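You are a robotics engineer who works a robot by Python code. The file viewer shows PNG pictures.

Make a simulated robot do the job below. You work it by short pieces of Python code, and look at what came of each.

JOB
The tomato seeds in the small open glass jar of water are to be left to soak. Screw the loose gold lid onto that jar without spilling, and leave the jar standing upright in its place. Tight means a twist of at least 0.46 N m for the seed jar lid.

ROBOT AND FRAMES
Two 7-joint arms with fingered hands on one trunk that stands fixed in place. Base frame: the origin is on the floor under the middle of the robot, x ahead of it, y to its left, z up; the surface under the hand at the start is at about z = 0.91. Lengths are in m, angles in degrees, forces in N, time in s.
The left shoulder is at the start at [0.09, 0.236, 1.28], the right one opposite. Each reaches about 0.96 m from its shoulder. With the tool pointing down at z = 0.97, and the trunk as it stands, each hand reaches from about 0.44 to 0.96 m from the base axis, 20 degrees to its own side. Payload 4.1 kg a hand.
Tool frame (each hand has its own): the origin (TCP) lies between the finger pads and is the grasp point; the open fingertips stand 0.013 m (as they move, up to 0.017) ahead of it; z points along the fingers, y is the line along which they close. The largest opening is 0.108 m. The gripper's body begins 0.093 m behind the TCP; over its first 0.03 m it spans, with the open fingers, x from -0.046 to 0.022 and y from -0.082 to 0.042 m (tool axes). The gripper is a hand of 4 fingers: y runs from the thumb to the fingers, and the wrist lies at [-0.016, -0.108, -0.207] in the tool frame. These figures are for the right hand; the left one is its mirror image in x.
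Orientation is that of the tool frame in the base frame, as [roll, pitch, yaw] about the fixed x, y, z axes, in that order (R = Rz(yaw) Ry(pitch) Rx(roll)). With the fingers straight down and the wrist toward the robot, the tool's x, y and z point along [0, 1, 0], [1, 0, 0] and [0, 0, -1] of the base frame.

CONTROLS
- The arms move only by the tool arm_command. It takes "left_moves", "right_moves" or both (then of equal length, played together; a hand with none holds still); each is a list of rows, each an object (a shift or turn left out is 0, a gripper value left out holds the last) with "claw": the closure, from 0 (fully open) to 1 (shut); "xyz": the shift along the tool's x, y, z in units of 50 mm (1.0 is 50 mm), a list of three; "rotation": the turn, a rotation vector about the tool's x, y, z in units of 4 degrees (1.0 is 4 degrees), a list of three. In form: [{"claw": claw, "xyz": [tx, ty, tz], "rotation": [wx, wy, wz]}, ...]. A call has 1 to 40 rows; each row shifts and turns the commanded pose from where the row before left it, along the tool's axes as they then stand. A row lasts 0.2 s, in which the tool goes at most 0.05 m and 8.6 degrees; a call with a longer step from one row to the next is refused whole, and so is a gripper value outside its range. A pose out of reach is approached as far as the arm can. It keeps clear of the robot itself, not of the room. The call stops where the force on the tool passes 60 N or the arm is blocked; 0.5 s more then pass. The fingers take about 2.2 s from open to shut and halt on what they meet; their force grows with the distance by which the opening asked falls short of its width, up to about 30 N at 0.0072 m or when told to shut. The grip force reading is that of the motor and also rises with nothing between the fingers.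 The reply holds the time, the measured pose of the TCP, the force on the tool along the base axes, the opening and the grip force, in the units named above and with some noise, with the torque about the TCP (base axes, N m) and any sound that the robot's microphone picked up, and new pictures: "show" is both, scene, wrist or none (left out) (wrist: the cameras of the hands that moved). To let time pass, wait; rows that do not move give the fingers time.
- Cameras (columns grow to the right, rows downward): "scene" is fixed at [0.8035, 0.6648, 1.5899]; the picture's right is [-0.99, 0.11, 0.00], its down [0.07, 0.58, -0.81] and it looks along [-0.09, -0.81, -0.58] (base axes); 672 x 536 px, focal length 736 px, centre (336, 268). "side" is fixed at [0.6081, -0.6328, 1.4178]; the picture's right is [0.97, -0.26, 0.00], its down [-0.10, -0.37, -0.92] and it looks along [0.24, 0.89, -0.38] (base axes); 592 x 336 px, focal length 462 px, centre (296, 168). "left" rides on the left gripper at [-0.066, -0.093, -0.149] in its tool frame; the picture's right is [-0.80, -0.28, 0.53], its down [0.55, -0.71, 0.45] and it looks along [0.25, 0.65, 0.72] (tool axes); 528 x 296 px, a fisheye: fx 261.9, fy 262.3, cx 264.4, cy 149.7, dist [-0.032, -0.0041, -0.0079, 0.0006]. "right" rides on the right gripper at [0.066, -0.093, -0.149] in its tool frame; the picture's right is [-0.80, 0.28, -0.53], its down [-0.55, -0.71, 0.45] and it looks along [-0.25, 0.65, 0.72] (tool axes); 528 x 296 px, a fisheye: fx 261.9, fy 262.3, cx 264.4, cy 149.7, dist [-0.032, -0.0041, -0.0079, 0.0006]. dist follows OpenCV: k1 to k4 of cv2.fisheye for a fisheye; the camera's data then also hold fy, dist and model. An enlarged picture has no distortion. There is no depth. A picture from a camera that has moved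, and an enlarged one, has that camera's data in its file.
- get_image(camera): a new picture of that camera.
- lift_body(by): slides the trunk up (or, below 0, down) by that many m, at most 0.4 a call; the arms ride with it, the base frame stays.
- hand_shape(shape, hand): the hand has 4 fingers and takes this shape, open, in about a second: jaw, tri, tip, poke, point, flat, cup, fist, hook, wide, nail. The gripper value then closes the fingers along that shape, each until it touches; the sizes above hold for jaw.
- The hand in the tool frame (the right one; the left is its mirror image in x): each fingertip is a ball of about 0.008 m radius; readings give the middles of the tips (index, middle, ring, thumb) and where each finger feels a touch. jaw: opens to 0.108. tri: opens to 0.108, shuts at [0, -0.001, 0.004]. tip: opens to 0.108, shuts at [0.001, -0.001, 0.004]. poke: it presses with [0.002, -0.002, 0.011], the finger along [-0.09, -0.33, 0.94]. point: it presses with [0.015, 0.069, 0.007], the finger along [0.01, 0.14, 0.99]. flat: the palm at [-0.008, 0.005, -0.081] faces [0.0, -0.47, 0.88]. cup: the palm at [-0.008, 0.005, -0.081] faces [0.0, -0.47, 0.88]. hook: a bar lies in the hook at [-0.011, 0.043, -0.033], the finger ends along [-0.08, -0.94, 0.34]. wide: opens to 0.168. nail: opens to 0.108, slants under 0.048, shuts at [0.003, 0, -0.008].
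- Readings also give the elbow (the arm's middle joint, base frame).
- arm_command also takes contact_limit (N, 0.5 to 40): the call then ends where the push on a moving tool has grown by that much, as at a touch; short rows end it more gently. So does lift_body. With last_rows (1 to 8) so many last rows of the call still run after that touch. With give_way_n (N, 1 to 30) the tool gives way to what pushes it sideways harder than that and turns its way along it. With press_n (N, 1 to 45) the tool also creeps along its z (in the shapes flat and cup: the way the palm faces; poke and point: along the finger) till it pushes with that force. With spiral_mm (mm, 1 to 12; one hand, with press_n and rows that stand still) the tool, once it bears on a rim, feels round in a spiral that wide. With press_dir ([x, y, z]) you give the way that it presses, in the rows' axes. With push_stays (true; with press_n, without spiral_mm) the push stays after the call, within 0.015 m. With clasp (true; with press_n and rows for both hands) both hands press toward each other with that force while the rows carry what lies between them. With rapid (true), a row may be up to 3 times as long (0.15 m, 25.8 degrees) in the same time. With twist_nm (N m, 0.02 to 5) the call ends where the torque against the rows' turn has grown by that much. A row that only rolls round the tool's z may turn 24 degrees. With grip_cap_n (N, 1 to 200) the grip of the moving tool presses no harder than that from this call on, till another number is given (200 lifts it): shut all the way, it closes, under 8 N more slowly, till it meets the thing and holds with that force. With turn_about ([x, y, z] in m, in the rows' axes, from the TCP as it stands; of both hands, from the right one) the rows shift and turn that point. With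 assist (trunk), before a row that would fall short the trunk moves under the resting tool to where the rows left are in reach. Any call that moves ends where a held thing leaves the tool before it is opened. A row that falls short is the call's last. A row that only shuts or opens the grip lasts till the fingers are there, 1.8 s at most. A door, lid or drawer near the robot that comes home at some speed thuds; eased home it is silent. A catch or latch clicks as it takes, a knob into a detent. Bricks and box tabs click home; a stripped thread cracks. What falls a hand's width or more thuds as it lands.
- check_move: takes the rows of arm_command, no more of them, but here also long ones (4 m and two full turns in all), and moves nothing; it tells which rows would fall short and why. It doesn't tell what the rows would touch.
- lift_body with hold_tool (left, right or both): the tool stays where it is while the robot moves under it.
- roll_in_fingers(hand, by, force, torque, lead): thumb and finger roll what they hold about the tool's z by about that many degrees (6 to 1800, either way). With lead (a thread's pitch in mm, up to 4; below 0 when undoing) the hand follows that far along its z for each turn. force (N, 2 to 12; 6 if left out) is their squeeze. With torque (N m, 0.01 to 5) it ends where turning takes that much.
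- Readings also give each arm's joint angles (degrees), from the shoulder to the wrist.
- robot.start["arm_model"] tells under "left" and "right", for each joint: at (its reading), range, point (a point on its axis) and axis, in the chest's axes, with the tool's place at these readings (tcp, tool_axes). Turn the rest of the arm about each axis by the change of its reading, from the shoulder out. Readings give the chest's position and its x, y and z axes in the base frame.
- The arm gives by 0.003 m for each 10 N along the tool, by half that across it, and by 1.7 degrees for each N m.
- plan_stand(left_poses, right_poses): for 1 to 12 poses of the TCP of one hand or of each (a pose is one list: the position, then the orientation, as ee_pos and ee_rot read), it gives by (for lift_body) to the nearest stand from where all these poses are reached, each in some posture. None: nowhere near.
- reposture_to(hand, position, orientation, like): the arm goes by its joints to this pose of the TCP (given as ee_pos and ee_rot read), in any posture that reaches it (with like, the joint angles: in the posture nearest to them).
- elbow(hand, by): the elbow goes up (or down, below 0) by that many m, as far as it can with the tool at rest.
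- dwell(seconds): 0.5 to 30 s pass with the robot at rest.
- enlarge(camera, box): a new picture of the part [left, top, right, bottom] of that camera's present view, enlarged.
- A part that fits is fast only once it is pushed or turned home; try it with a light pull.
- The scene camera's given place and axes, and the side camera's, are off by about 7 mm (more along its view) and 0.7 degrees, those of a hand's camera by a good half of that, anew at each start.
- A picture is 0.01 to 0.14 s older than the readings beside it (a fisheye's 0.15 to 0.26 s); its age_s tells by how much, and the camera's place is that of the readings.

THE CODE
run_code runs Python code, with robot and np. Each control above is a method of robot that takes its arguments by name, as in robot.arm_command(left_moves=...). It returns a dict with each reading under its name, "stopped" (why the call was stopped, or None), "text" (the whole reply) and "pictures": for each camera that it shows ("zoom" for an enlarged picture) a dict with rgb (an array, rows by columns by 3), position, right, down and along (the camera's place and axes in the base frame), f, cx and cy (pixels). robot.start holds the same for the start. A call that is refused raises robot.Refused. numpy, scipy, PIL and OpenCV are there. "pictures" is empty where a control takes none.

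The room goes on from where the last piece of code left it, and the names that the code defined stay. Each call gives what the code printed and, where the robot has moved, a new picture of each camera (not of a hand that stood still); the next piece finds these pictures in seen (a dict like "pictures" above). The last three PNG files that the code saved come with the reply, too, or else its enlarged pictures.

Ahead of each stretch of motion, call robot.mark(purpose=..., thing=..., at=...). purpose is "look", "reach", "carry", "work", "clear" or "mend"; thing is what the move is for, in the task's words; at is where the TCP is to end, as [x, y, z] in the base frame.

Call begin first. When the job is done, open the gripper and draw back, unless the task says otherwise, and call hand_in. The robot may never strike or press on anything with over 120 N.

Request:
begin()

```text
The code runs in /workdir/runs/start0.
t: 0.0
left_ee_pos: [0.6135, 0.2926, 1.2471]
left_ee_rot: [-179.9, 0.0, 90.0]
left_contact_force: [-0.1, -0.4, 0.5]
left_moment: [-0.02, -0.01, -0.01]
left_opening: 0.108
left_finger_force: 0.1
left_shape: jaw
left_fingertips: [[-0.0087, 0.0606, 0.0039], [0.0108, 0.0613, 0.0039], [0.0278, 0.0621, -0.001], [0.0067, -0.0615, 0.002]]
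left_joint angles: [63.7, 70.9, -32.0, 123.8, 70.7, -95.9, 59.9]
left_elbow: [0.3163, 0.5453, 1.291]
right_ee_pos: [0.6033, -0.1829, 1.2095]
right_ee_rot: [-179.8, 0.0, 89.9]
right_contact_force: [-0.6, 0.2, 0.9]
right_moment: [0.0, -0.03, -0.04]
right_opening: 0.1079
right_finger_force: 0.1
right_shape: jaw
right_fingertips: [[0.0084, 0.0616, 0.0043], [-0.0092, 0.0616, 0.004], [-0.0279, 0.0615, 0.0], [-0.0074, -0.0606, 0.0024]]
right_joint angles: [72.8, 62.6, -47.9, 129.4, 65.0, -96.5, 76.5]
right_elbow: [0.3704, -0.497, 1.2941]
trunk travel left (down, up): [-0.775, 0.165]
chest position: [0.0069, -0.0, 1.2683]
chest axes: [[1.0, -0.0002, -0.0041], [0.0002, 1.0, -0.0004], [0.0041, 0.0003, 1.0]]
at 0 s; pictures: scene, right, left, side
```

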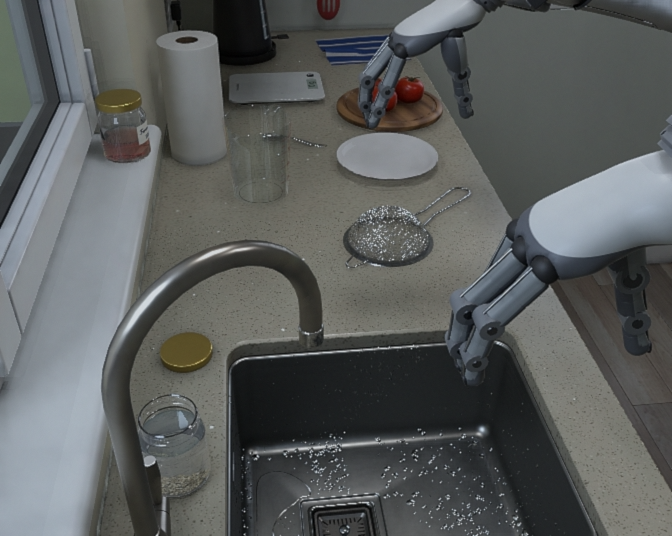

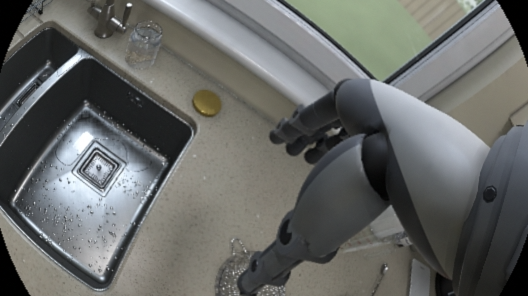

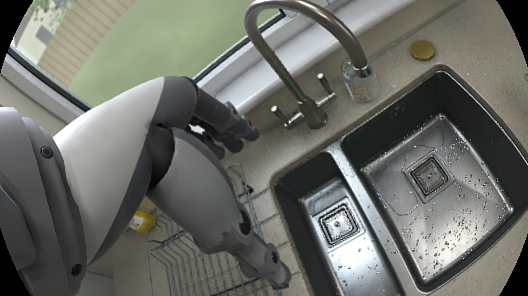

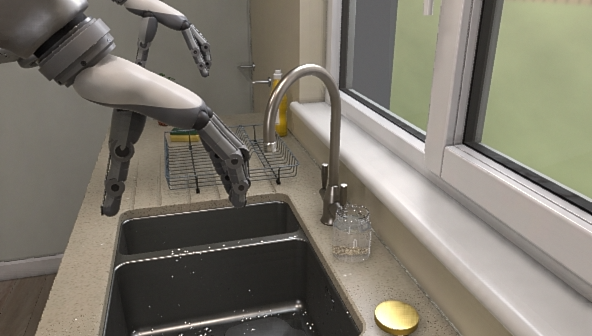

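```python
from PIL import Image
import json
print(robot.start.keys())
for k,p in robot.start['pictures'].items():
    print(k,{kk:(v if kk!='rgb' else v.shape) for kk,v in p.items()})
print(robot.start['arm_model'])
z1=robot.enlarge(camera='scene',box=[100,310,260,520])
z2=robot.enlarge(camera='side',box=[300,170,450,336])
for z in (z1,z2):
    p=z['pictures']['zoom']; print({kk:(v if kk!='rgb' else v.shape) for kk,v in p.items()})
```

```text
dict_keys(['stopped', 'text', 't', 'left_ee_pos', 'left_ee_rot', 'left_contact_force', 'left_moment', 'left_opening', 'left_finger_force', 'left_shape', 'left_fingertips', 'left_joint angles', 'left_elbow', 'right_ee_pos', 'right_ee_rot', 'right_contact_force', 'right_moment', 'right_opening', 'right_finger_force', 'right_shape', 'right_fingertips', 'right_joint angles', 'right_elbow', 'trunk travel left (down, up)', 'chest position', 'chest axes', 'pictures', 'arm_model'])
scene {'position': array([0.8035, 0.6648, 1.5899]), 'right': array([-0.9938,  0.1113,  0.    ]), 'down': array([ 0.065 ,  0.5803, -0.8118]), 'along': array([-0.0903, -0.8068, -0.5839]), 'f': 736.3, 'cx': 336.0, 'cy': 268.0, 'age_s': 0.025, 'rgb': (536, 672, 3)}
right {'position': array([ 0.5102, -0.1179,  1.3575]), 'right': array([ 0.2837, -0.7978,  0.5321]), 'down': array([-0.7058, -0.5493, -0.4474]), 'along': array([ 0.6492, -0.2485, -0.7189]), 'f': 261.9, 'cx': 264.4, 'cy': 149.7, 'fy': 262.3, 'dist': array([-0.032 , -0.0041, -0.0079,  0.0006]), 'model': 'fisheye', 'age_s': 0.185, 'rgb': (296, 528, 3)}
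left {'position': array([0.5208, 0.227 , 1.3963]), 'right': array([-0.284 , -0.7981, -0.5314]), 'down': array([-0.7067,  0.5488, -0.4464]), 'along': array([ 0.6479,  0.2488, -0.72  ]), 'f': 261.9, 'cx': 264.4, 'cy': 149.7, 'fy': 262.3, 'dist': array([-0.032 , -0.0041, -0.0079,  0.0006]), 'model': 'fisheye', 'age_s': 0.174, 'rgb': (296, 528, 3)}
side {'position': array([ 0.6081, -0.6328,  1.4178]), 'right': array([ 0.9665, -0.2565,  0.    ]), 'down': array([-0.0981, -0.3697, -0.924 ]), 'along': array([ 0.237 ,  0.8931, -0.3825]), 'f': 461.6, 'cx': 296.0, 'cy': 168.0, 'age_s': 0.037, 'rgb': (336, 592, 3)}
{'left': {'at': [63.73, 70.87, -32.03, 123.79, 70.67, -95.9, 59.92], 'range': [[-66.0, 170.0], [-23.0, 147.0], [-147.0, 147.0], [2.0, 144.0], [-164.0, 164.0], [-115.0, 115.0], [-172.0, 172.0]], 'point': [[0.0648, 0.1652, 0.0006], [0.0843, 0.2352, 0.0123], [0.1453, 0.3325, 0.0112], [0.3115, 0.5448, 0.0229], [0.3739, 0.4678, 0.0712], [0.4936, 0.3072, 0.1917], [0.527, 0.3072, 0.148]], 'axis': [[0.0012, -0.9552, -0.2959], [0.4392, -0.2653, 0.8583], [-0.5311, -0.8472, 0.0099], [0.3813, -0.2495, -0.8901], [-0.3334, 0.861, -0.3841], [-0.6874, -0.5009, -0.5259], [-0.6075, -0.0003, 0.7943]], 'slides': [False, False, False, False, False, False, False], 'tcp': [0.6033, 0.2911, -0.0145], 'tool_axes': [[0.0002, 1.0, 0.0005], [1.0, -0.0002, 0.0071], [0.0071, 0.0005, -1.0]]}, 'right': {'at': [72.76, 62.56, -47.87, 129.45, 65.01, -96.54, 76.48], 'range': [[-66.0, 170.0], [-23.0, 147.0], [-147.0, 147.0], [2.0, 144.0], [-164.0, 164.0], [-115.0, 115.0], [-172.0, 172.0]], 'point': [[0.0648, -0.1661, 0.0005], [0.0855, -0.2352, 0.0152], [0.1626, -0.3203, 0.0168], [0.3646, -0.4988, 0.0303], [0.4071, -0.402, 0.0614], [0.4834, -0.2005, 0.152], [0.5168, -0.2004, 0.1083]], 'axis': [[-0.0012, -0.9554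, 0.2952], [-0.2926, -0.2819, -0.9137], [0.6709, -0.7414, 0.0139], [-0.24, -0.1994, 0.9501], [0.1155, 0.9659, 0.2319], [0.7723, -0.2341, 0.5906], [0.6075, 0.0002, -0.7943]], 'slides': [False, False, False, False, False, False, False], 'tcp': [0.5931, -0.1842, -0.0542], 'tool_axes': [[0.0001, 1.0, 0.0003], [1.0, -0.0001, 0.0071], [0.0071, 0.0003, -1.0]]}}
{'position': array([0.8035, 0.6648, 1.5899]), 'right': array([-0.9938,  0.1113,  0.    ]), 'down': array([ 0.065 ,  0.5803, -0.8118]), 'along': array([-0.0903, -0.8068, -0.5839]), 'f': 1879.4, 'cx': 734.2, 'cy': -107.2, 'age_s': 0.025, 'rgb': (536, 672, 3)}
{'position': array([ 0.6081, -0.6328,  1.4178]), 'right': array([ 0.9665, -0.2565,  0.    ]), 'down': array([-0.0981, -0.3697, -0.924 ]), 'along': array([ 0.237 ,  0.8931, -0.3825]), 'f': 934.3, 'cx': 136.1, 'cy': -4.0, 'age_s': 0.037, 'rgb': (336, 592, 3)}
at 0 s; pictures: 002_zoom.png, 003_zoom.png
```

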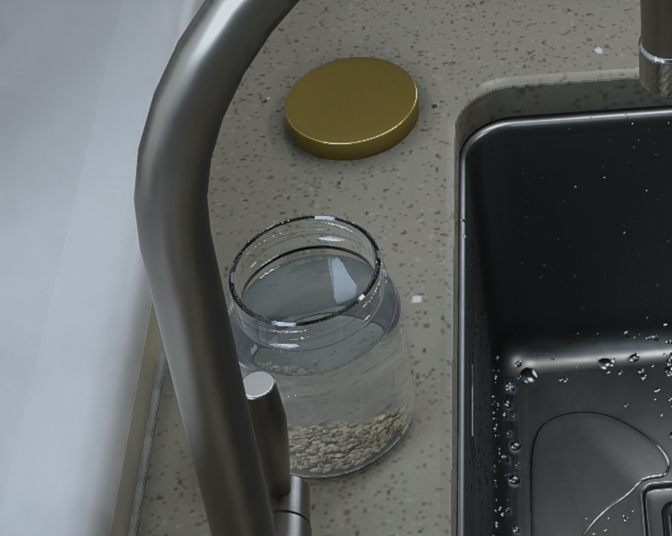

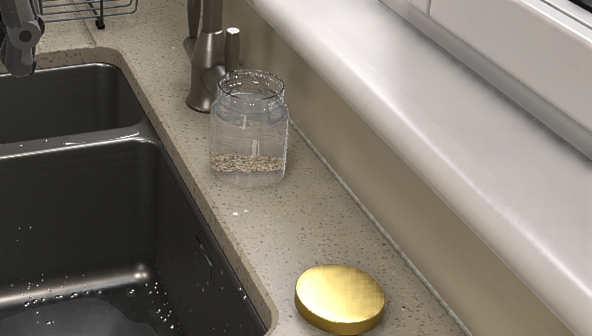

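```python
import cv2
def save(p,name,scale=1):
    im=Image.fromarray(p['rgb'])
    if scale!=1: im=im.resize((int(im.width*scale),int(im.height*scale)),Image.LANCZOS)
    im.save(name)
Z={}
def zoom(cam,box,name,scale=1.5):
    p=robot.enlarge(camera=cam,box=box)['pictures']['zoom']; Z[name]=p; save(p,name+'.png',scale); return p
a=zoom('side',[320,190,400,270],'sj',2)
b=zoom('side',[360,285,440,336],'sl',2)
c=zoom('scene',[120,385,230,505],'cj',2)
for p in (a,b,c): print({kk:(v if kk!='rgb' else v.shape) for kk,v in p.items()})
```

```text
{'position': array([ 0.6081, -0.6328,  1.4178]), 'right': array([ 0.9665, -0.2565,  0.    ]), 'down': array([-0.0981, -0.3697, -0.924 ]), 'along': array([ 0.237 ,  0.8931, -0.3825]), 'f': 1938.6, 'cx': 27.2, 'cy': -92.4, 'age_s': 0.037, 'rgb': (336, 592, 3)}
{'position': array([ 0.6081, -0.6328,  1.4178]), 'right': array([ 0.9665, -0.2565,  0.    ]), 'down': array([-0.0981, -0.3697, -0.924 ]), 'along': array([ 0.237 ,  0.8931, -0.3825]), 'f': 3041.0, 'cx': -389.2, 'cy': -770.8, 'age_s': 0.037, 'rgb': (336, 592, 3)}
{'position': array([0.8035, 0.6648, 1.5899]), 'right': array([-0.9938,  0.1113,  0.    ]), 'down': array([ 0.065 ,  0.5803, -0.8118]), 'along': array([-0.0903, -0.8068, -0.5839]), 'f': 3288.9, 'cx': 1055.1, 'cy': -522.6, 'age_s': 0.025, 'rgb': (536, 672, 3)}
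at 0 s; pictures: sj.png, sl.png, cj.png
```

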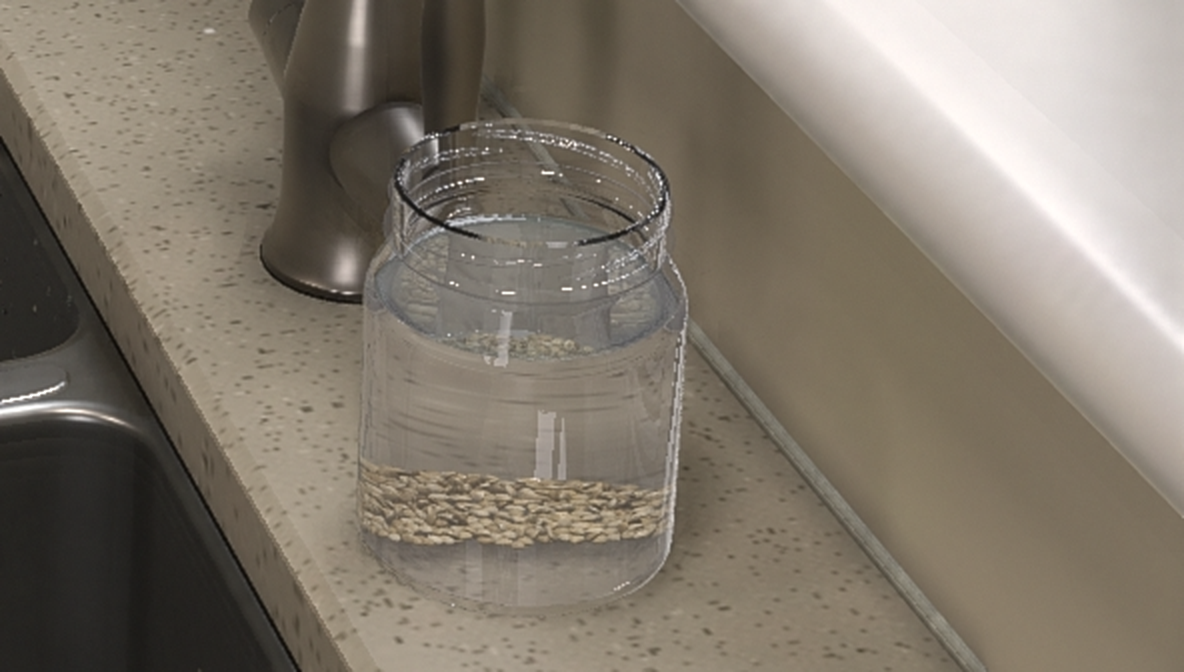

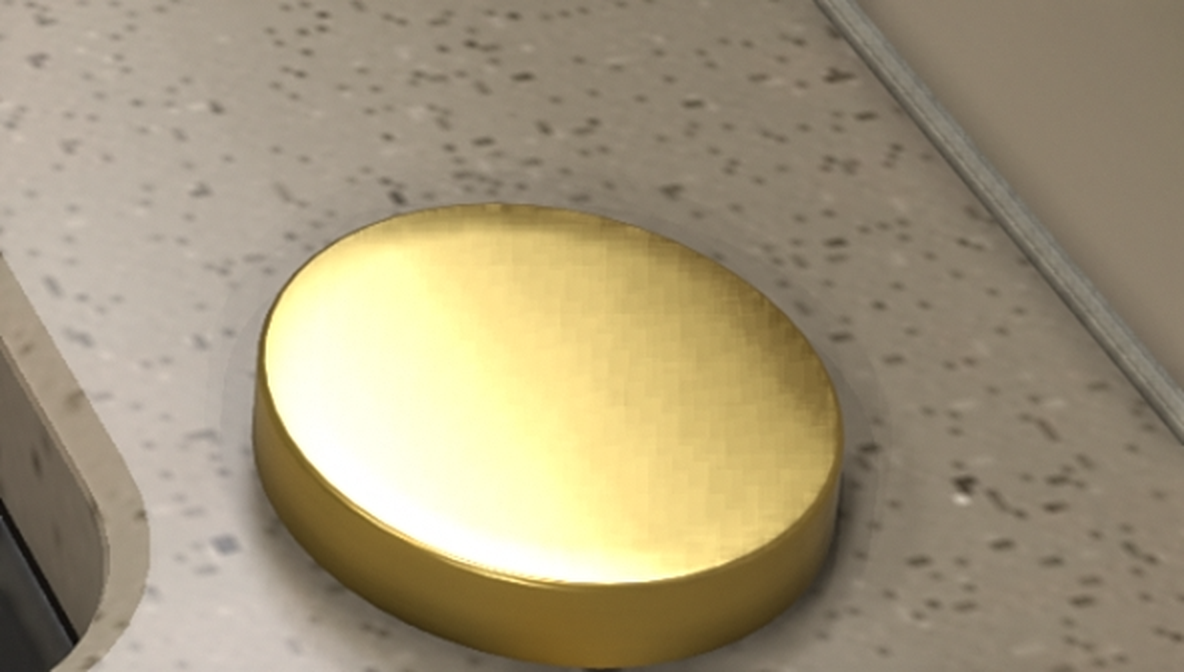

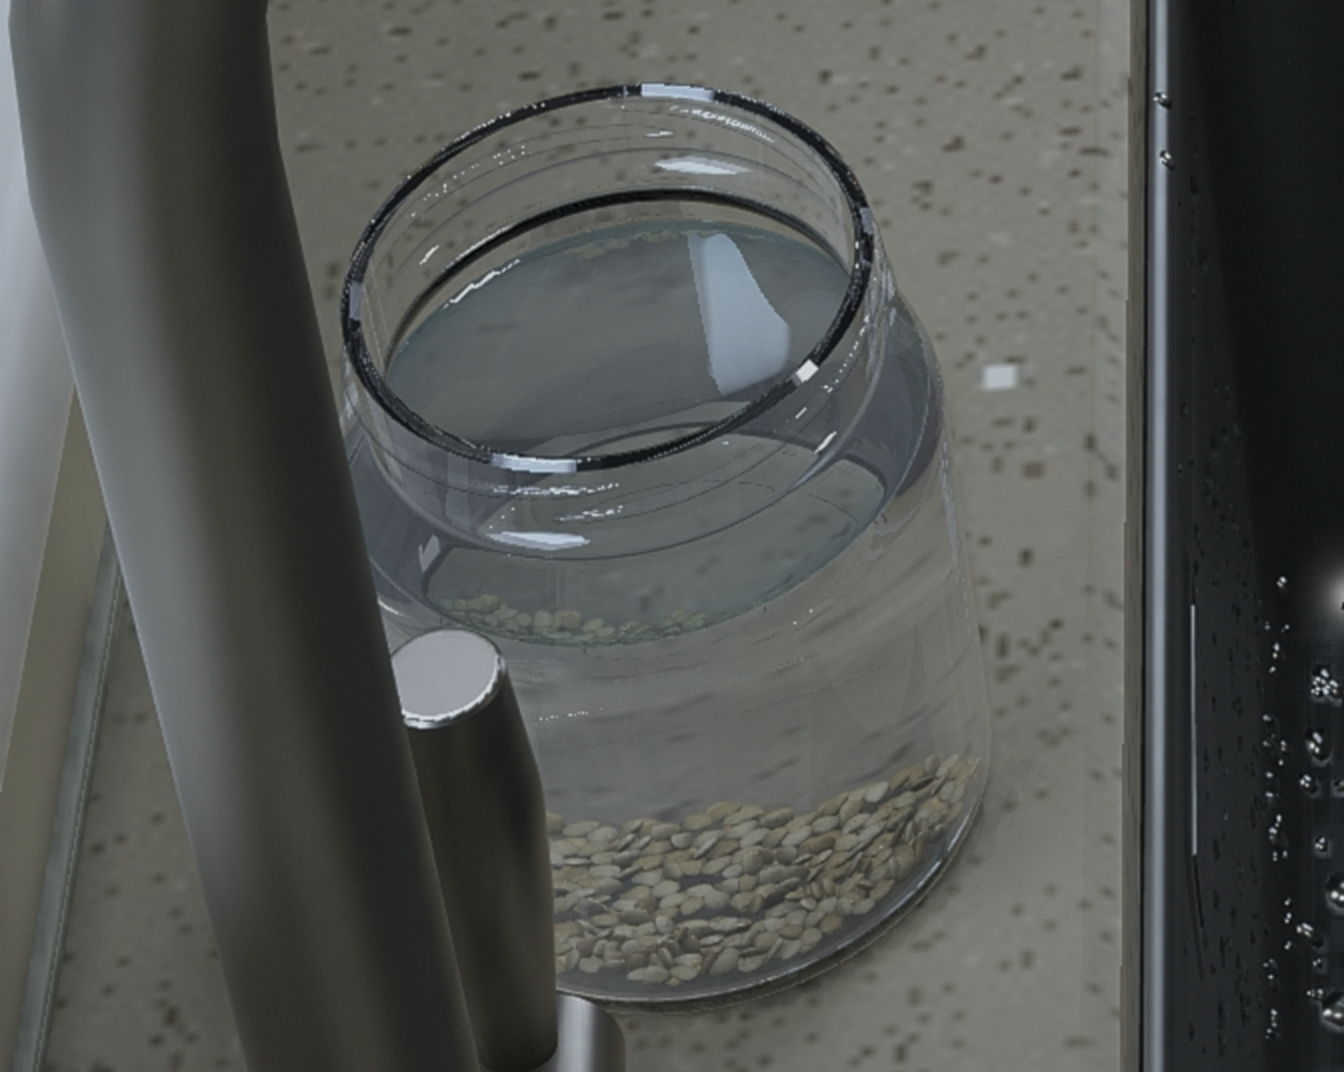

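```python
a=zoom('scene',[140,315,235,390],'cl',2)
b=zoom('right',[110,10,240,125],'r0',2)
c=zoom('left',[330,25,450,115],'l0',2)
for p in (a,b,c): print({kk:(v if kk!='rgb' else v.shape) for kk,v in p.items()})
```

```text
{'position': array([0.8035, 0.6648, 1.5899]), 'right': array([-0.9938,  0.1113,  0.    ]), 'down': array([ 0.065 ,  0.5803, -0.8118]), 'along': array([-0.0903, -0.8068, -0.5839]), 'f': 5208.5, 'cx': 1386.4, 'cy': -329.7, 'age_s': 0.025, 'rgb': (536, 672, 3)}
{'position': array([ 0.5102, -0.1179,  1.3575]), 'right': array([ 0.2837, -0.7978,  0.5321]), 'down': array([-0.7058, -0.5493, -0.4474]), 'along': array([ 0.6492, -0.2485, -0.7189]), 'f': 760.4, 'cx': 599.0, 'cy': 570.4, 'age_s': 0.185, 'rgb': (528, 528, 3)}
{'position': array([0.5208, 0.227 , 1.3963]), 'right': array([-0.284 , -0.7981, -0.5314]), 'down': array([-0.7067,  0.5488, -0.4464]), 'along': array([ 0.6479,  0.2488, -0.72  ]), 'f': 706.5, 'cx': -182.5, 'cy': 550.3, 'age_s': 0.174, 'rgb': (528, 528, 3)}
at 0 s; pictures: cl.png, r0.png, l0.png
```

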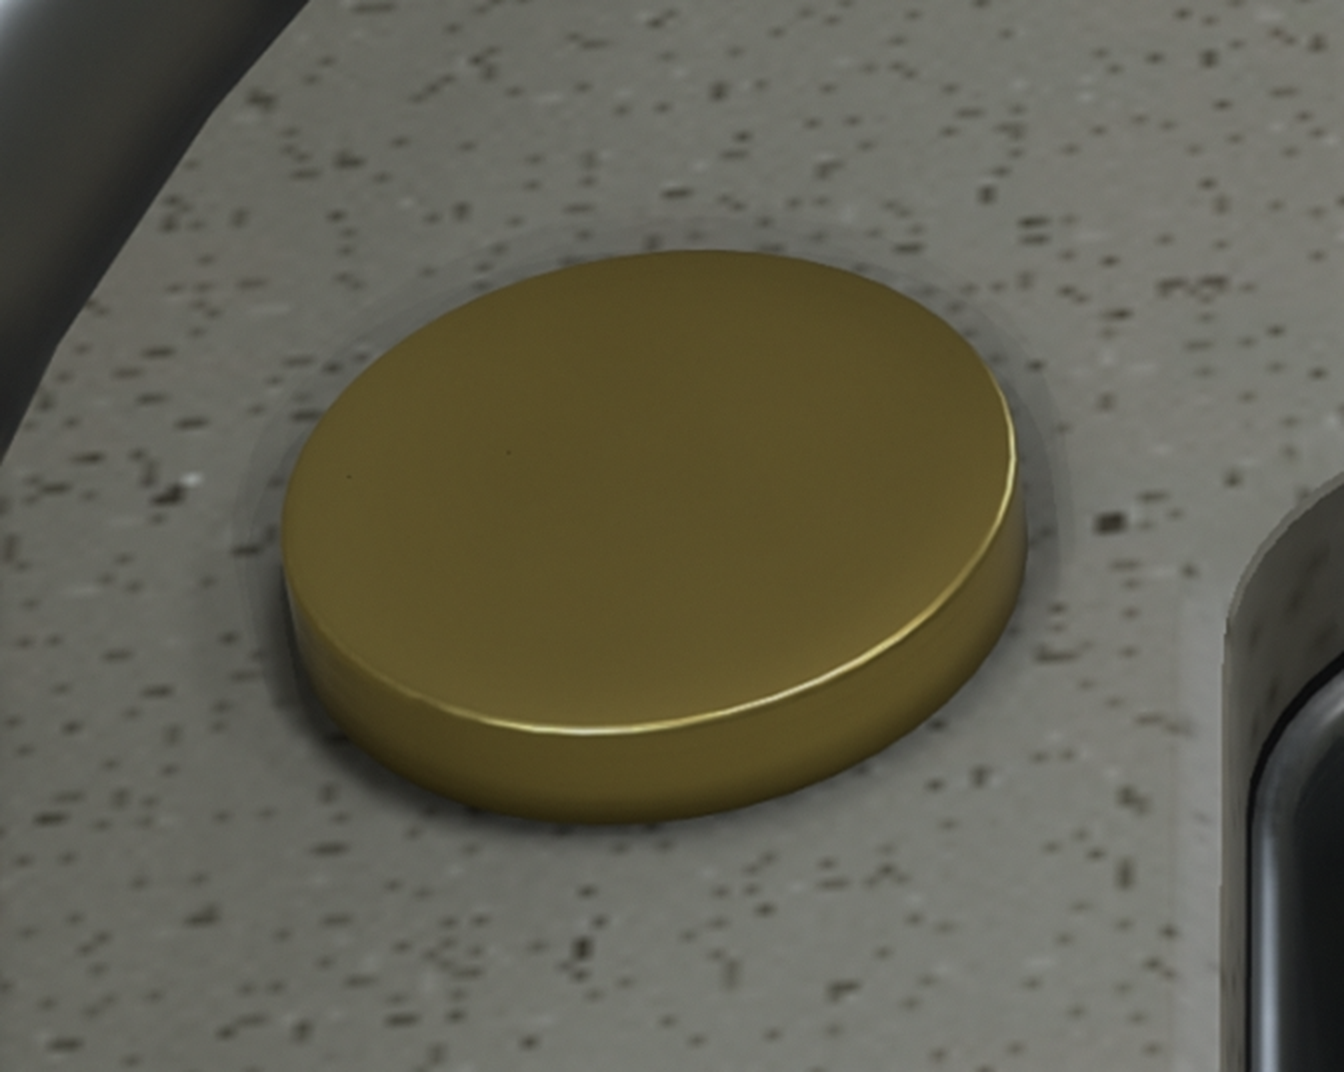

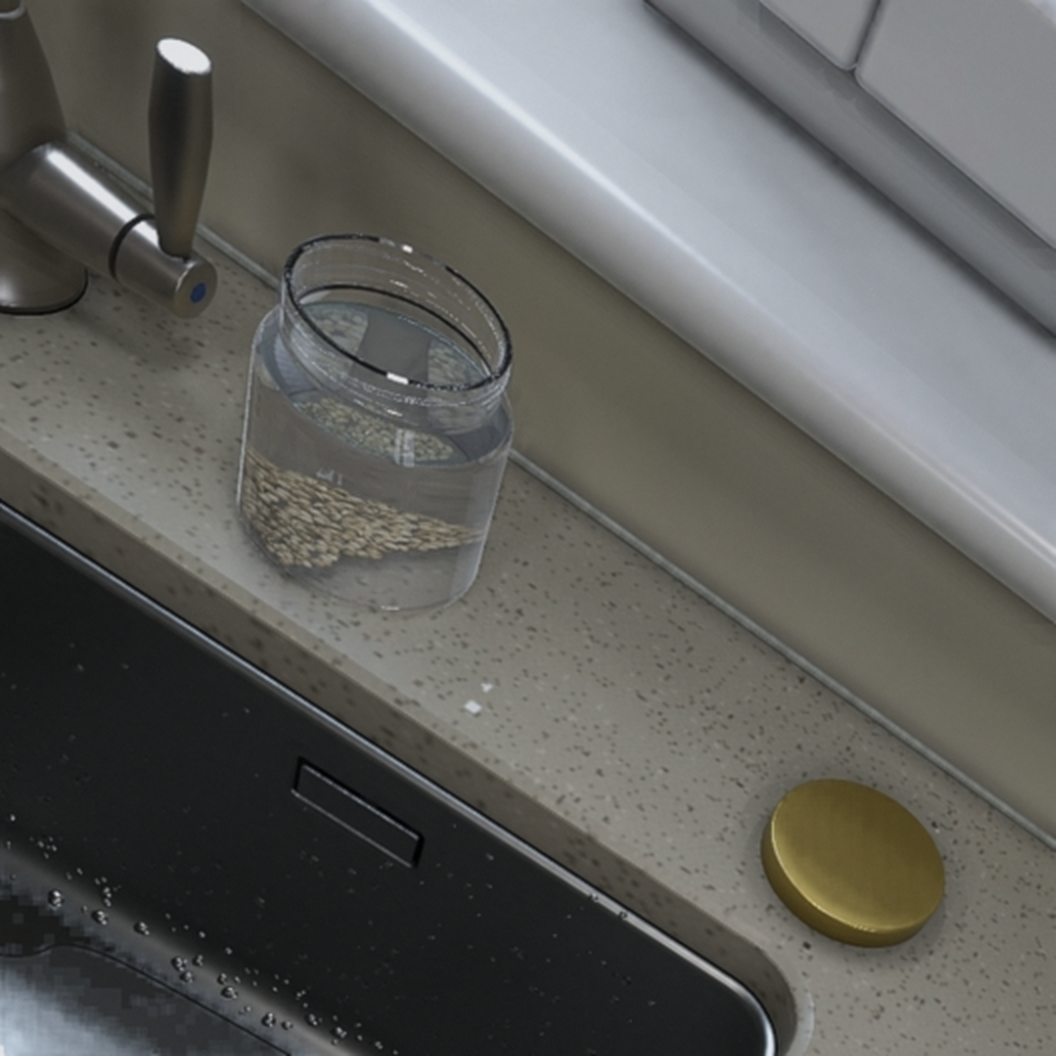

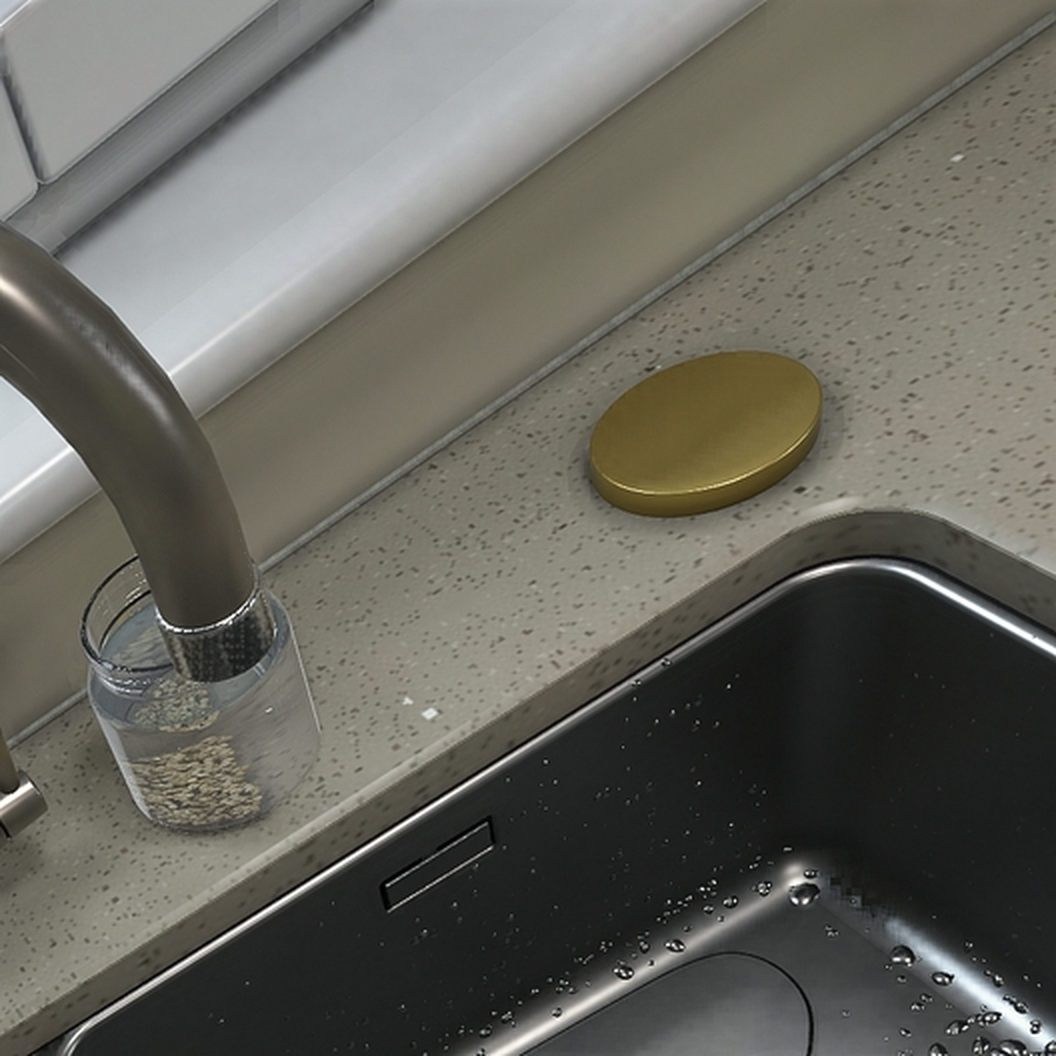

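```python
from scipy.optimize import least_squares
from scipy.spatial.transform import Rotation as Rot
def camR(p): 
    R=np.array([p['right'],p['down'],p['along']]).T
    u,s,vt=np.linalg.svd(R); return u@vt
def ray(p,uv,corr=None):
    uv=np.atleast_2d(np.array(uv,float))
    x=(uv[:,0]-p['cx'])/p['f']; y=(uv[:,1]-p['cy'])/p.get('fy',p['f'])
    if p.get('model')=='fisheye':
        q=cv2.fisheye.undistortPoints(np.stack([x,y],1)[:,None,:],np.eye(3),np.array(p['dist']))[:,0]; x,y=q[:,0],q[:,1]
    R=camR(p); o=np.array(p['position'],float)
    if corr is not None:
        R=R@Rot.from_rotvec(corr[3:6]).as_matrix(); o=o+camR(p)@corr[:3]
    d=np.stack([x,y,np.ones_like(x)],1)@R.T
    return o,d/np.linalg.norm(d,axis=1)[:,None]
def proj(p,X,corr=None):
    R=camR(p); o=np.array(p['position'],float)
    if corr is not None:
        o=o+R@corr[:3]; R=R@Rot.from_rotvec(corr[3:6]).as_matrix()
    c=(np.atleast_2d(X)-o)@R
    if p.get('model')=='fisheye':
        r=np.hypot(c[:,0],c[:,1]); th=np.arctan2(r,c[:,2]); k=p['dist']
        td=th*(1+k[0]*th**2+k[1]*th**4+k[2]*th**6+k[3]*th**8)
        return np.stack([p['cx']+p['f']*td*c[:,0]/r,p['cy']+p['fy']*td*c[:,1]/r],1)
    return np.stack([p['cx']+p['f']*c[:,0]/c[:,2],p['cy']+p['f']*c[:,1]/c[:,2]],1)
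def onz(p,uv,z,corr=None):
    o,d=ray(p,uv,corr); return o+d*((z-o[2])/d[:,2])[:,None]
def fitc(P):
    A=np.c_[2*P[:,:2],np.ones(len(P))]; s=np.linalg.lstsq(A,(P[:,:2]**2).sum(1),rcond=None)[0]
    r=np.sqrt(s[2]+s[0]**2+s[1]**2); return s[:2],r,np.std(np.linalg.norm(P[:,:2]-s[:2],axis=1)-r)
lid={'cl':[(283,530),(302,450),(400,345),(550,272),(700,250),(850,272),(950,325),(1015,450),(990,540),(900,638),(750,705),(590,733),(480,720),(380,678),(310,610)],
'sl':[(262,350),(300,270),(400,214),(500,203),(620,222),(750,285),(820,360),(843,440),(820,505),(740,562),(600,585),(480,570),(380,525),(300,450)],
'r0':[(768,840),(790,793),(835,779),(890,795),(930,835),(945,880),(930,917),(880,932),(830,918),(785,880)],
'l0':[(590,450),(610,408),(670,367),(750,351),(800,364),(822,400),(810,435),(760,472),(700,491),(650,494),(605,478)]}
rim={'cj':[(348,310),(375,225),(450,152),(550,105),(660,90),(760,110),(835,160),(868,230),(850,310),(805,372),(720,430),(620,461),(535,464),(440,437),(375,385)],
'sj':[(397,183),(420,145),(470,125),(530,119),(600,133),(650,163),(667,197),(645,225),(590,242),(540,245),(480,237),(425,215)],
'r0':[(287,275),(305,246),(345,237),(405,248),(460,280),(500,325),(509,360),(490,384),(450,390),(398,379),(340,350),(300,312)],
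'l0':[(84,630),(100,590),(135,560),(92,660),(125,672)]}
for nm,dd,zs in (('lid',lid,(0.915,0.925,0.935)),('rim',rim,(0.98,0.99,1.0))):
  for z in zs:
    for k,v in dd.items():
        c,r,e=fitc(onz(Z[k],np.array(v)/2,z)); print(nm,z,k,c.round(4),round(r,4),round(e,5))
```

```text
lid 0.915 cl [ 0.9231 -0.1031] 0.0345 0.00021
lid 0.915 sl [ 0.9185 -0.097 ] 0.0347 0.00021
lid 0.915 r0 [ 0.9328 -0.0989] 0.0358 0.0006
lid 0.915 l0 [ 0.9306 -0.1006] 0.0348 0.0004
lid 0.925 cl [ 0.9213 -0.0917] 0.034 0.00021
lid 0.925 sl [ 0.9123 -0.1076] 0.034 0.00021
lid 0.925 r0 [ 0.9232 -0.0993] 0.035 0.00058
lid 0.925 l0 [ 0.9221 -0.0938] 0.0341 0.00039
lid 0.935 cl [ 0.9195 -0.0804] 0.0335 0.00021
lid 0.935 sl [ 0.9061 -0.1183] 0.0333 0.0002
lid 0.935 r0 [ 0.9137 -0.0997] 0.0342 0.00057
lid 0.935 l0 [ 0.9136 -0.087 ] 0.0334 0.00038
rim 0.98 cj [0.9256 0.0798] 0.0314 0.00025
rim 0.98 sj [0.9314 0.1377] 0.032 0.00049
rim 0.98 r0 [0.9534 0.1164] 0.0326 0.00046
rim 0.98 l0 [0.9507 0.0943] 0.0322 0.00042
rim 0.99 cj [0.9236 0.0894] 0.0309 0.00025
rim 0.99 sj [0.924  0.1201] 0.0313 0.00047
rim 0.99 r0 [0.9416 0.1102] 0.0317 0.00045
rim 0.99 l0 [0.9403 0.0975] 0.0314 0.00041
rim 1.0 cj [0.9216 0.0989] 0.0304 0.00024
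rim 1.0 sj [0.9166 0.1025] 0.0306 0.00046
rim 1.0 r0 [0.9299 0.104 ] 0.0308 0.00044
rim 1.0 l0 [0.93   0.1007] 0.0307 0.0004
at 0 s; pictures: none, as the robot has not moved
```

```python
Z['z1']=z1['pictures']['zoom']; Z['z2']=z2['pictures']['zoom']
for k in ('scene','side','left','right'): Z[k+'0']=robot.start['pictures'][k]
camof={'cl':'scene','cj':'scene','z1':'scene','sl':'side','sj':'side','z2':'side','r0':'right','l0':'left','scene0':'scene','side0':'side','left0':'left','right0':'right'}
sc={k:2 for k in ('cl','cj','sl','sj','r0','l0')}
pts={'w1':({'cj':(1000,377),'r0':(473,706),'l0':(430,713),'z2':(235,213.5)},True),
'w2':({'cl':(191,480),'sl':(962,497),'r0':(936,829),'l0':(657,367)},True),
'd1':({'cl':(1110,522),'l0':(799,490),'r0':(806,944),'sl':(225,543)},True),
'lev':({'cj':(447,678),'r0':(184,55),'z2':(233,31)},False),
'drain':({'scene0':(346,527),'right0':(99,167),'left0':(429,178)},False)}
cams=['scene','side','right','left']
def bundle(lid,rim,pts,verbose=True):
    names=list(pts)
    def unpack(x):
        C={c:x[6*i:6*i+6] for i,c in enumerate(cams)}; i=24
        L=x[i:i+4]; J=x[i+4:i+8]; zc=x[i+8]; P={n:x[i+9+3*j:i+12+3*j] for j,n in enumerate(names)}
        return C,L,J,zc,P
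    def res(x):
        C,L,J,zc,P=unpack(x); r=[]
        for c in cams:
            s=(1 if c in('scene','side') else .55)
            r+=list(C[c][:3]/(np.array([.004,.004,.007])*s))+list(C[c][3:]/(np.radians(.45)*s))
        for dd,Q in ((lid,L),(rim,J)):
            for k,v in dd.items():
                W=onz(Z[k],np.array(v)/sc.get(k,1),Q[2],C[camof[k]])
                r+=list((np.linalg.norm(W[:,:2]-Q[:2],axis=1)-Q[3])/.0006)
        for n in names:
            for k,uv in pts[n][0].items():
                r+=list((proj(Z[k],P[n],C[camof[k]])[0]-np.array(uv)/sc.get(k,1))/1.0)
            if pts[n][1]: r.append((P[n][2]-zc)/.0002)
        r.append((zc-.91)/.005)
        return np.array(r)
    x0=np.r_[np.zeros(24),.92,-.1,.92,.034,.92,.1,1.,.03,.91,np.tile([.85,0,.91],len(names))]
    s=least_squares(res,x0,x_scale=.01); out=unpack(s.x)
    cov=np.linalg.inv(s.jac.T@s.jac); sd=unpack(np.sqrt(np.diag(cov)))
    if verbose:
        print('cost',s.cost,len(s.fun))
        for c in cams: print(c,(out[0][c][:3]*1000).round(1),np.degrees(out[0][c][3:]).round(2))
        print('lid',out[1].round(4),sd[1].round(4));print('rim',out[2].round(4),sd[2].round(4));print('zc',out[3],sd[3])
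        for n in names: print(n,out[4][n].round(4))
    return out
C,L,J,zc,P=bundle(lid,rim,pts)
a=zoom('side',[240,50,400,260],'stap',2)
b=zoom('left',[230,0,400,140],'ltap',2)
c=zoom('right',[60,0,180,90],'rtap',2)
```

```text
cost 33.80162786541628 158
scene [-2.7 -2.3 -2.1] [ 0.04  0.17 -0.08]
side [ 2.4 -1.2  6.6] [ 0.07  0.24 -0.17]
right [-0.3  0.   0.6] [-0.26 -0.2   0.09]
left [ 1.   1.2 -2.4] [-0.14  0.3  -0.24]
lid [ 0.9219 -0.0992  0.9218  0.0345] [0.0028 0.0022 0.0028 0.0002]
rim [0.9213 0.1    1.0043 0.0303] [0.0027 0.002  0.0025 0.0002]
zc 0.9102256376823336 0.002887901186251818
w1 [0.8855 0.0348 0.9102]
w2 [ 0.9684 -0.1176  0.9103]
d1 [ 0.8794 -0.102   0.9102]
lev [0.9307 0.1776 1.025 ]
drain [0.7203 0.0559 0.7114]
at 0 s; pictures: stap.png, ltap.png, rtap.png
```

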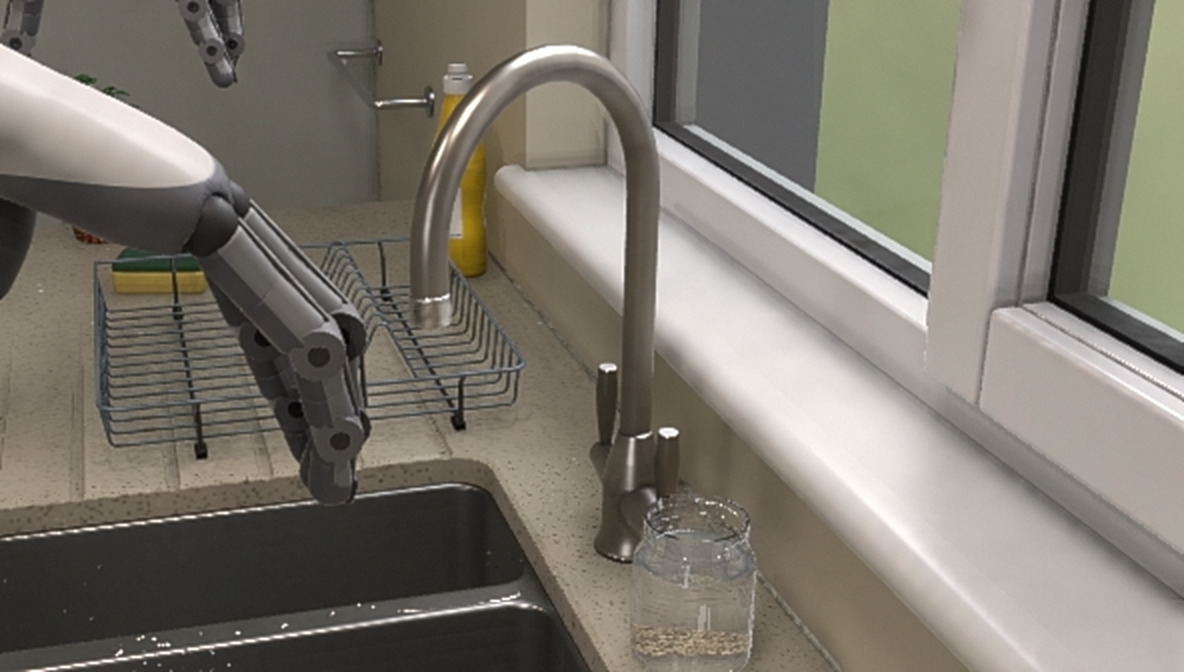

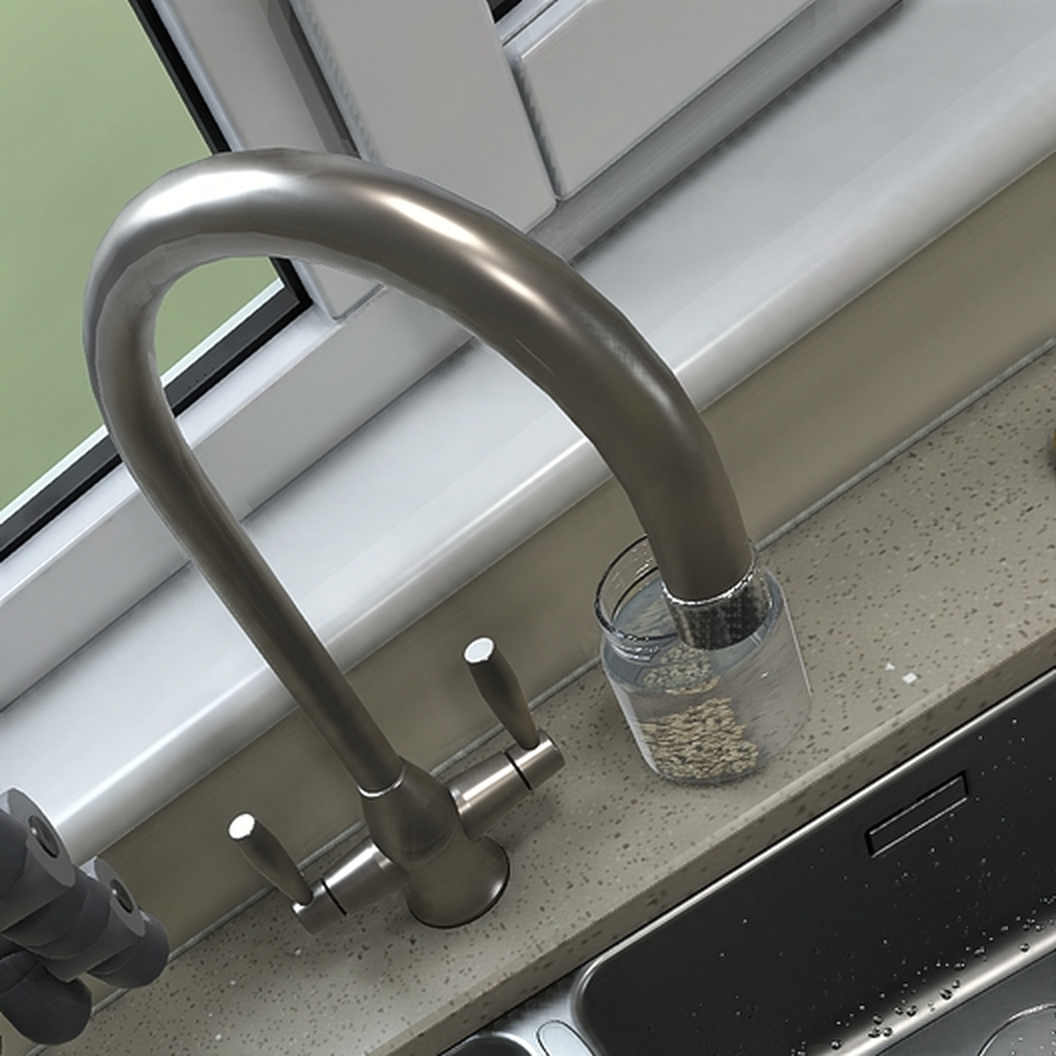

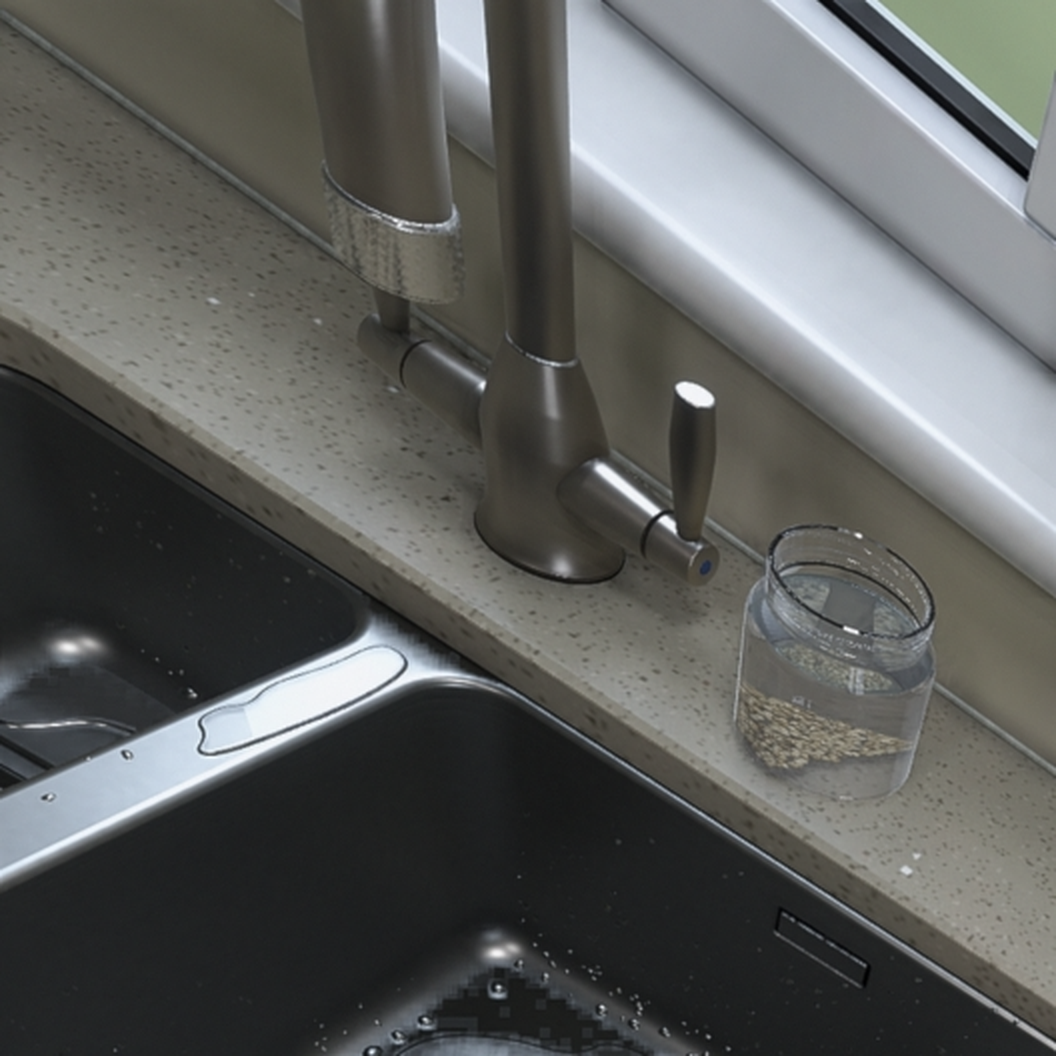

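```python
camof.update(stap='side',ltap='left',rtap='right'); sc.update(stap=2,ltap=2,rtap=2)
def tri(obs):
    A=np.zeros((3,3));b=np.zeros(3);rs=[]
    for k,uv in obs.items():
        o,d=ray(Z[k],np.array(uv)/sc.get(k,1),C.get(camof[k])); d=d[0]; M=np.eye(3)-np.outer(d,d);A+=M;b+=M@o;rs.append((o,M))
    X=np.linalg.solve(A,b); return X.round(4),[round(np.linalg.norm(M@(X-o)),4) for o,M in rs]
print('spout ring',tri({'stap':(432,298),'ltap':(709,580),'rtap':(390,195),'scene0':(311,329)}))
print('spout end',tri({'stap':(433,322),'ltap':(722,622),'rtap':(397,268),'scene0':(311,341)}))
print('neck',tri({'stap':(636,433),'ltap':(381,778),'rtap':(540,345)}))
print('lever R',tri({'stap':(668,433),'ltap':(480,650),'rtap':(694,394)}))
print('lever L',tri({'stap':(607,368),'ltap':(242,826)}))
print('lever end',tri({'r0':(198,292),'rtap':(706,568),'ltap':(553,750)}))
print('window corner',tri({'r0':(853,68),'l0':(38,183),'ltap':(557,200),'stap':(980,405)}))
# wall line
for k,uv in (('r0',(700,590)),('r0',(1000,808)),('l0',(500,417)),('l0',(900,122)),('sl',(1000,225))):
    print('wall',onz(Z[k],np.array(uv)/2,zc,C[camof[k]]).round(4))
for k,uv in (('r0',(400,715)),('l0',(500,712)),('cj',(1125,600))):
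    print('sink edge',onz(Z[k],np.array(uv)/2,zc,C[camof[k]]).round(4))
# sill: lines parallel to y; show the rays in xz
def xzline(k,uv):
    o,d=ray(Z[k],np.array(uv)/sc.get(k,1),C[camof[k]]); d=d[0]
    return [(x,round(o[2]+d[2]*(x-o[0])/d[0],4)) for x in (0.95,0.96,0.97,0.98,0.99)]
print('sill lower r0',xzline('r0',(700,348)))
print('sill lower l0',xzline('l0',(500,187)))
print('sill lower sj',xzline('sj',(900,228)))
print('sill edge scene',xzline('z1',(163,300)),xzline('scene0',(147,230)))
print('sill highlight',xzline('r0',(600,195)),xzline('l0',(80,452)))
print('scene sink edge',onz(Z['scene0'],[(300,334),(480,330),(530,350),(600,520),(555,285),(650,480),(430,80)],zc,C['scene']).round(3))
print('strainer',onz(Z['scene0'],[(388,245),(350,262),(465,190)],zc+.01,C['scene']).round(3))
print('glass,plate,towel,jar2',onz(Z['scene0'],[(260,190),(387,160),(198,150)],zc,C['scene']).round(3))
```

```text
spout ring (array([0.7701, 0.1383, 1.1437]), [np.float64(0.0012), np.float64(0.0006), np.float64(0.0012), np.float64(0.0015)])
spout end (array([0.7701, 0.1384, 1.1285]), [np.float64(0.0008), np.float64(0.0007), np.float64(0.0003), np.float64(0.0012)])
neck (array([0.9314, 0.2387, 0.998 ]), [np.float64(0.0011), np.float64(0.0009), np.float64(0.0014)])
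lever R (array([0.9305, 0.1765, 1.0254]), [np.float64(0.001), np.float64(0.0008), np.float64(0.0009)])
lever L (array([0.9304, 0.2976, 1.0228]), [np.float64(0.0012), np.float64(0.0012)])
lever end (array([0.9313, 0.1693, 0.9513]), [np.float64(0.0003), np.float64(0.0002), np.float64(0.0002)])
window corner (array([1.0668, 0.046 , 1.0843]), [np.float64(0.0005), np.float64(0.0001), np.float64(0.0004), np.float64(0.0002)])
wall [[1.0021 0.0108 0.9102]]
wall [[ 1.0015 -0.1337  0.9102]]
wall [[ 0.9956 -0.072   0.9102]]
wall [[ 1.0028 -0.2406  0.9102]]
wall [[ 0.9992 -0.0734  0.9102]]
sink edge [[0.8646 0.0476 0.9102]]
sink edge [[0.8692 0.0181 0.9102]]
sink edge [[0.8681 0.076  0.9102]]
sill lower r0 [(0.95, np.float64(1.0402)), (0.96, np.float64(1.033)), (0.97, np.float64(1.0258)), (0.98, np.float64(1.0186)), (0.99, np.float64(1.0114))]
sill lower l0 [(0.95, np.float64(1.0452)), (0.96, np.float64(1.0371)), (0.97, np.float64(1.0289)), (0.98, np.float64(1.0208)), (0.99, np.float64(1.0126))]
sill lower sj [(0.95, np.float64(1.0501)), (0.96, np.float64(1.0393)), (0.97, np.float64(1.0285)), (0.98, np.float64(1.0176)), (0.99, np.float64(1.0068))]
sill edge scene [(0.95, np.float64(1.1014)), (0.96, np.float64(1.0673)), (0.97, np.float64(1.0331)), (0.98, np.float64(0.9989)), (0.99, np.float64(0.9647))] [(0.95, np.float64(1.1008)), (0.96, np.float64(1.0666)), (0.97, np.float64(1.0324)), (0.98, np.float64(0.9982)), (0.99, np.float64(0.9639))]
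sill highlight [(0.95, np.float64(1.0618)), (0.96, np.float64(1.0551)), (0.97, np.float64(1.0484)), (0.98, np.float64(1.0417)), (0.99, np.float64(1.035))] [(0.95, np.float64(1.0614)), (0.96, np.float64(1.0536)), (0.97, np.float64(1.0458)), (0.98, np.float64(1.0381)), (0.99, np.float64(1.0303))]
scene sink edge [[ 0.766 -0.126  0.91 ]
 [ 0.51  -0.107  0.91 ]
 [ 0.453 -0.058  0.91 ]
 [ 0.467  0.214  0.91 ]
 [ 0.366 -0.198  0.91 ]
 [ 0.389  0.17   0.91 ]
 [ 0.376 -1.045  0.91 ]]
strainer [[ 0.607 -0.321  0.92 ]
 [ 0.675 -0.279  0.92 ]
 [ 0.435 -0.484  0.92 ]]
glass,plate,towel,jar2 [[ 0.81  -0.542  0.91 ]
 [ 0.554 -0.636  0.91 ]
 [ 0.931 -0.721  0.91 ]]
at 0 s; pictures: none, as the robot has not moved
```

```python
AM=robot.start['arm_model']
chest0=np.array(robot.start['chest position']); chestR=np.array(robot.start['chest axes']).T
def fk(h,q,chest=None,full=False):
    m=AM[h]; chest=chest0 if chest is None else chest
    R=np.eye(3);t=np.zeros(3);P=[];A=[]
    for i in range(7):
        p=R@np.array(m['point'][i])+t; a=R@np.array(m['axis'][i]); a/=np.linalg.norm(a)
        P.append(p);A.append(a)
        Ri=Rot.from_rotvec(a*np.radians(q[i]-m['at'][i])).as_matrix()
        R=Ri@R; t=Ri@(t-p)+p
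    pos=chest+chestR@(R@np.array(m['tcp'])+t); TR=chestR@R@np.array(m['tool_axes']).T
    if full: return pos,TR,[chest+chestR@p for p in P],[chestR@a for a in A]
    return pos,TR
for h in ('left','right'):
    pos,TR,P_,A_=fk(h,robot.start[h+'_joint angles'],full=True); print(h,pos,robot.start[h+'_ee_pos']); print(np.round(P_,3))
def eul(R): return Rot.from_matrix(R).as_euler('xyz',degrees=True)
def RE(e): return Rot.from_euler('xyz',e,degrees=True).as_matrix()
def Rz(a): return Rot.from_euler('z',a,degrees=True).as_matrix()
def Ry(a): return Rot.from_euler('y',a,degrees=True).as_matrix()
def Rx(a): return Rot.from_euler('x',a,degrees=True).as_matrix()
RD=np.array([[0,1,0],[1,0,0],[0,0,-1.]]).T
for yaw in (-20,0,10,20,40,60):
    R=Rz(yaw)@RD
    r=robot.plan_stand(right_poses=[[0.922,-0.099,0.925,*eul(R)]])
    print(yaw,{k:v for k,v in r.items() if k!='pictures'})
```

```text
left [0.61004527 0.29120234 1.25116068] [0.6135, 0.2926, 1.2471]
[[0.072 0.165 1.269]
 [0.091 0.235 1.28 ]
 [0.152 0.333 1.279]
 [0.318 0.545 1.29 ]
 [0.381 0.468 1.338]
 [0.501 0.307 1.458]
 [0.534 0.307 1.414]]
right [ 0.60010777 -0.1846043   1.21205104] [0.6033, -0.1829, 1.2095]
[[ 0.072 -0.166  1.269]
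 [ 0.092 -0.235  1.283]
 [ 0.169 -0.32   1.285]
 [ 0.371 -0.499  1.298]
 [ 0.414 -0.402  1.328]
 [ 0.491 -0.201  1.419]
 [ 0.524 -0.201  1.375]]
-20 {'stopped': None, 'text': 'by: None', 'by': None}
0 {'stopped': None, 'text': 'by: None', 'by': None}
10 {'stopped': None, 'text': 'by: None', 'by': None}
20 {'stopped': None, 'text': 'by: None', 'by': None}
40 {'stopped': None, 'text': 'by: None', 'by': None}
60 {'stopped': None, 'text': 'by: None', 'by': None}
at 0 s; pictures: scene, side
```

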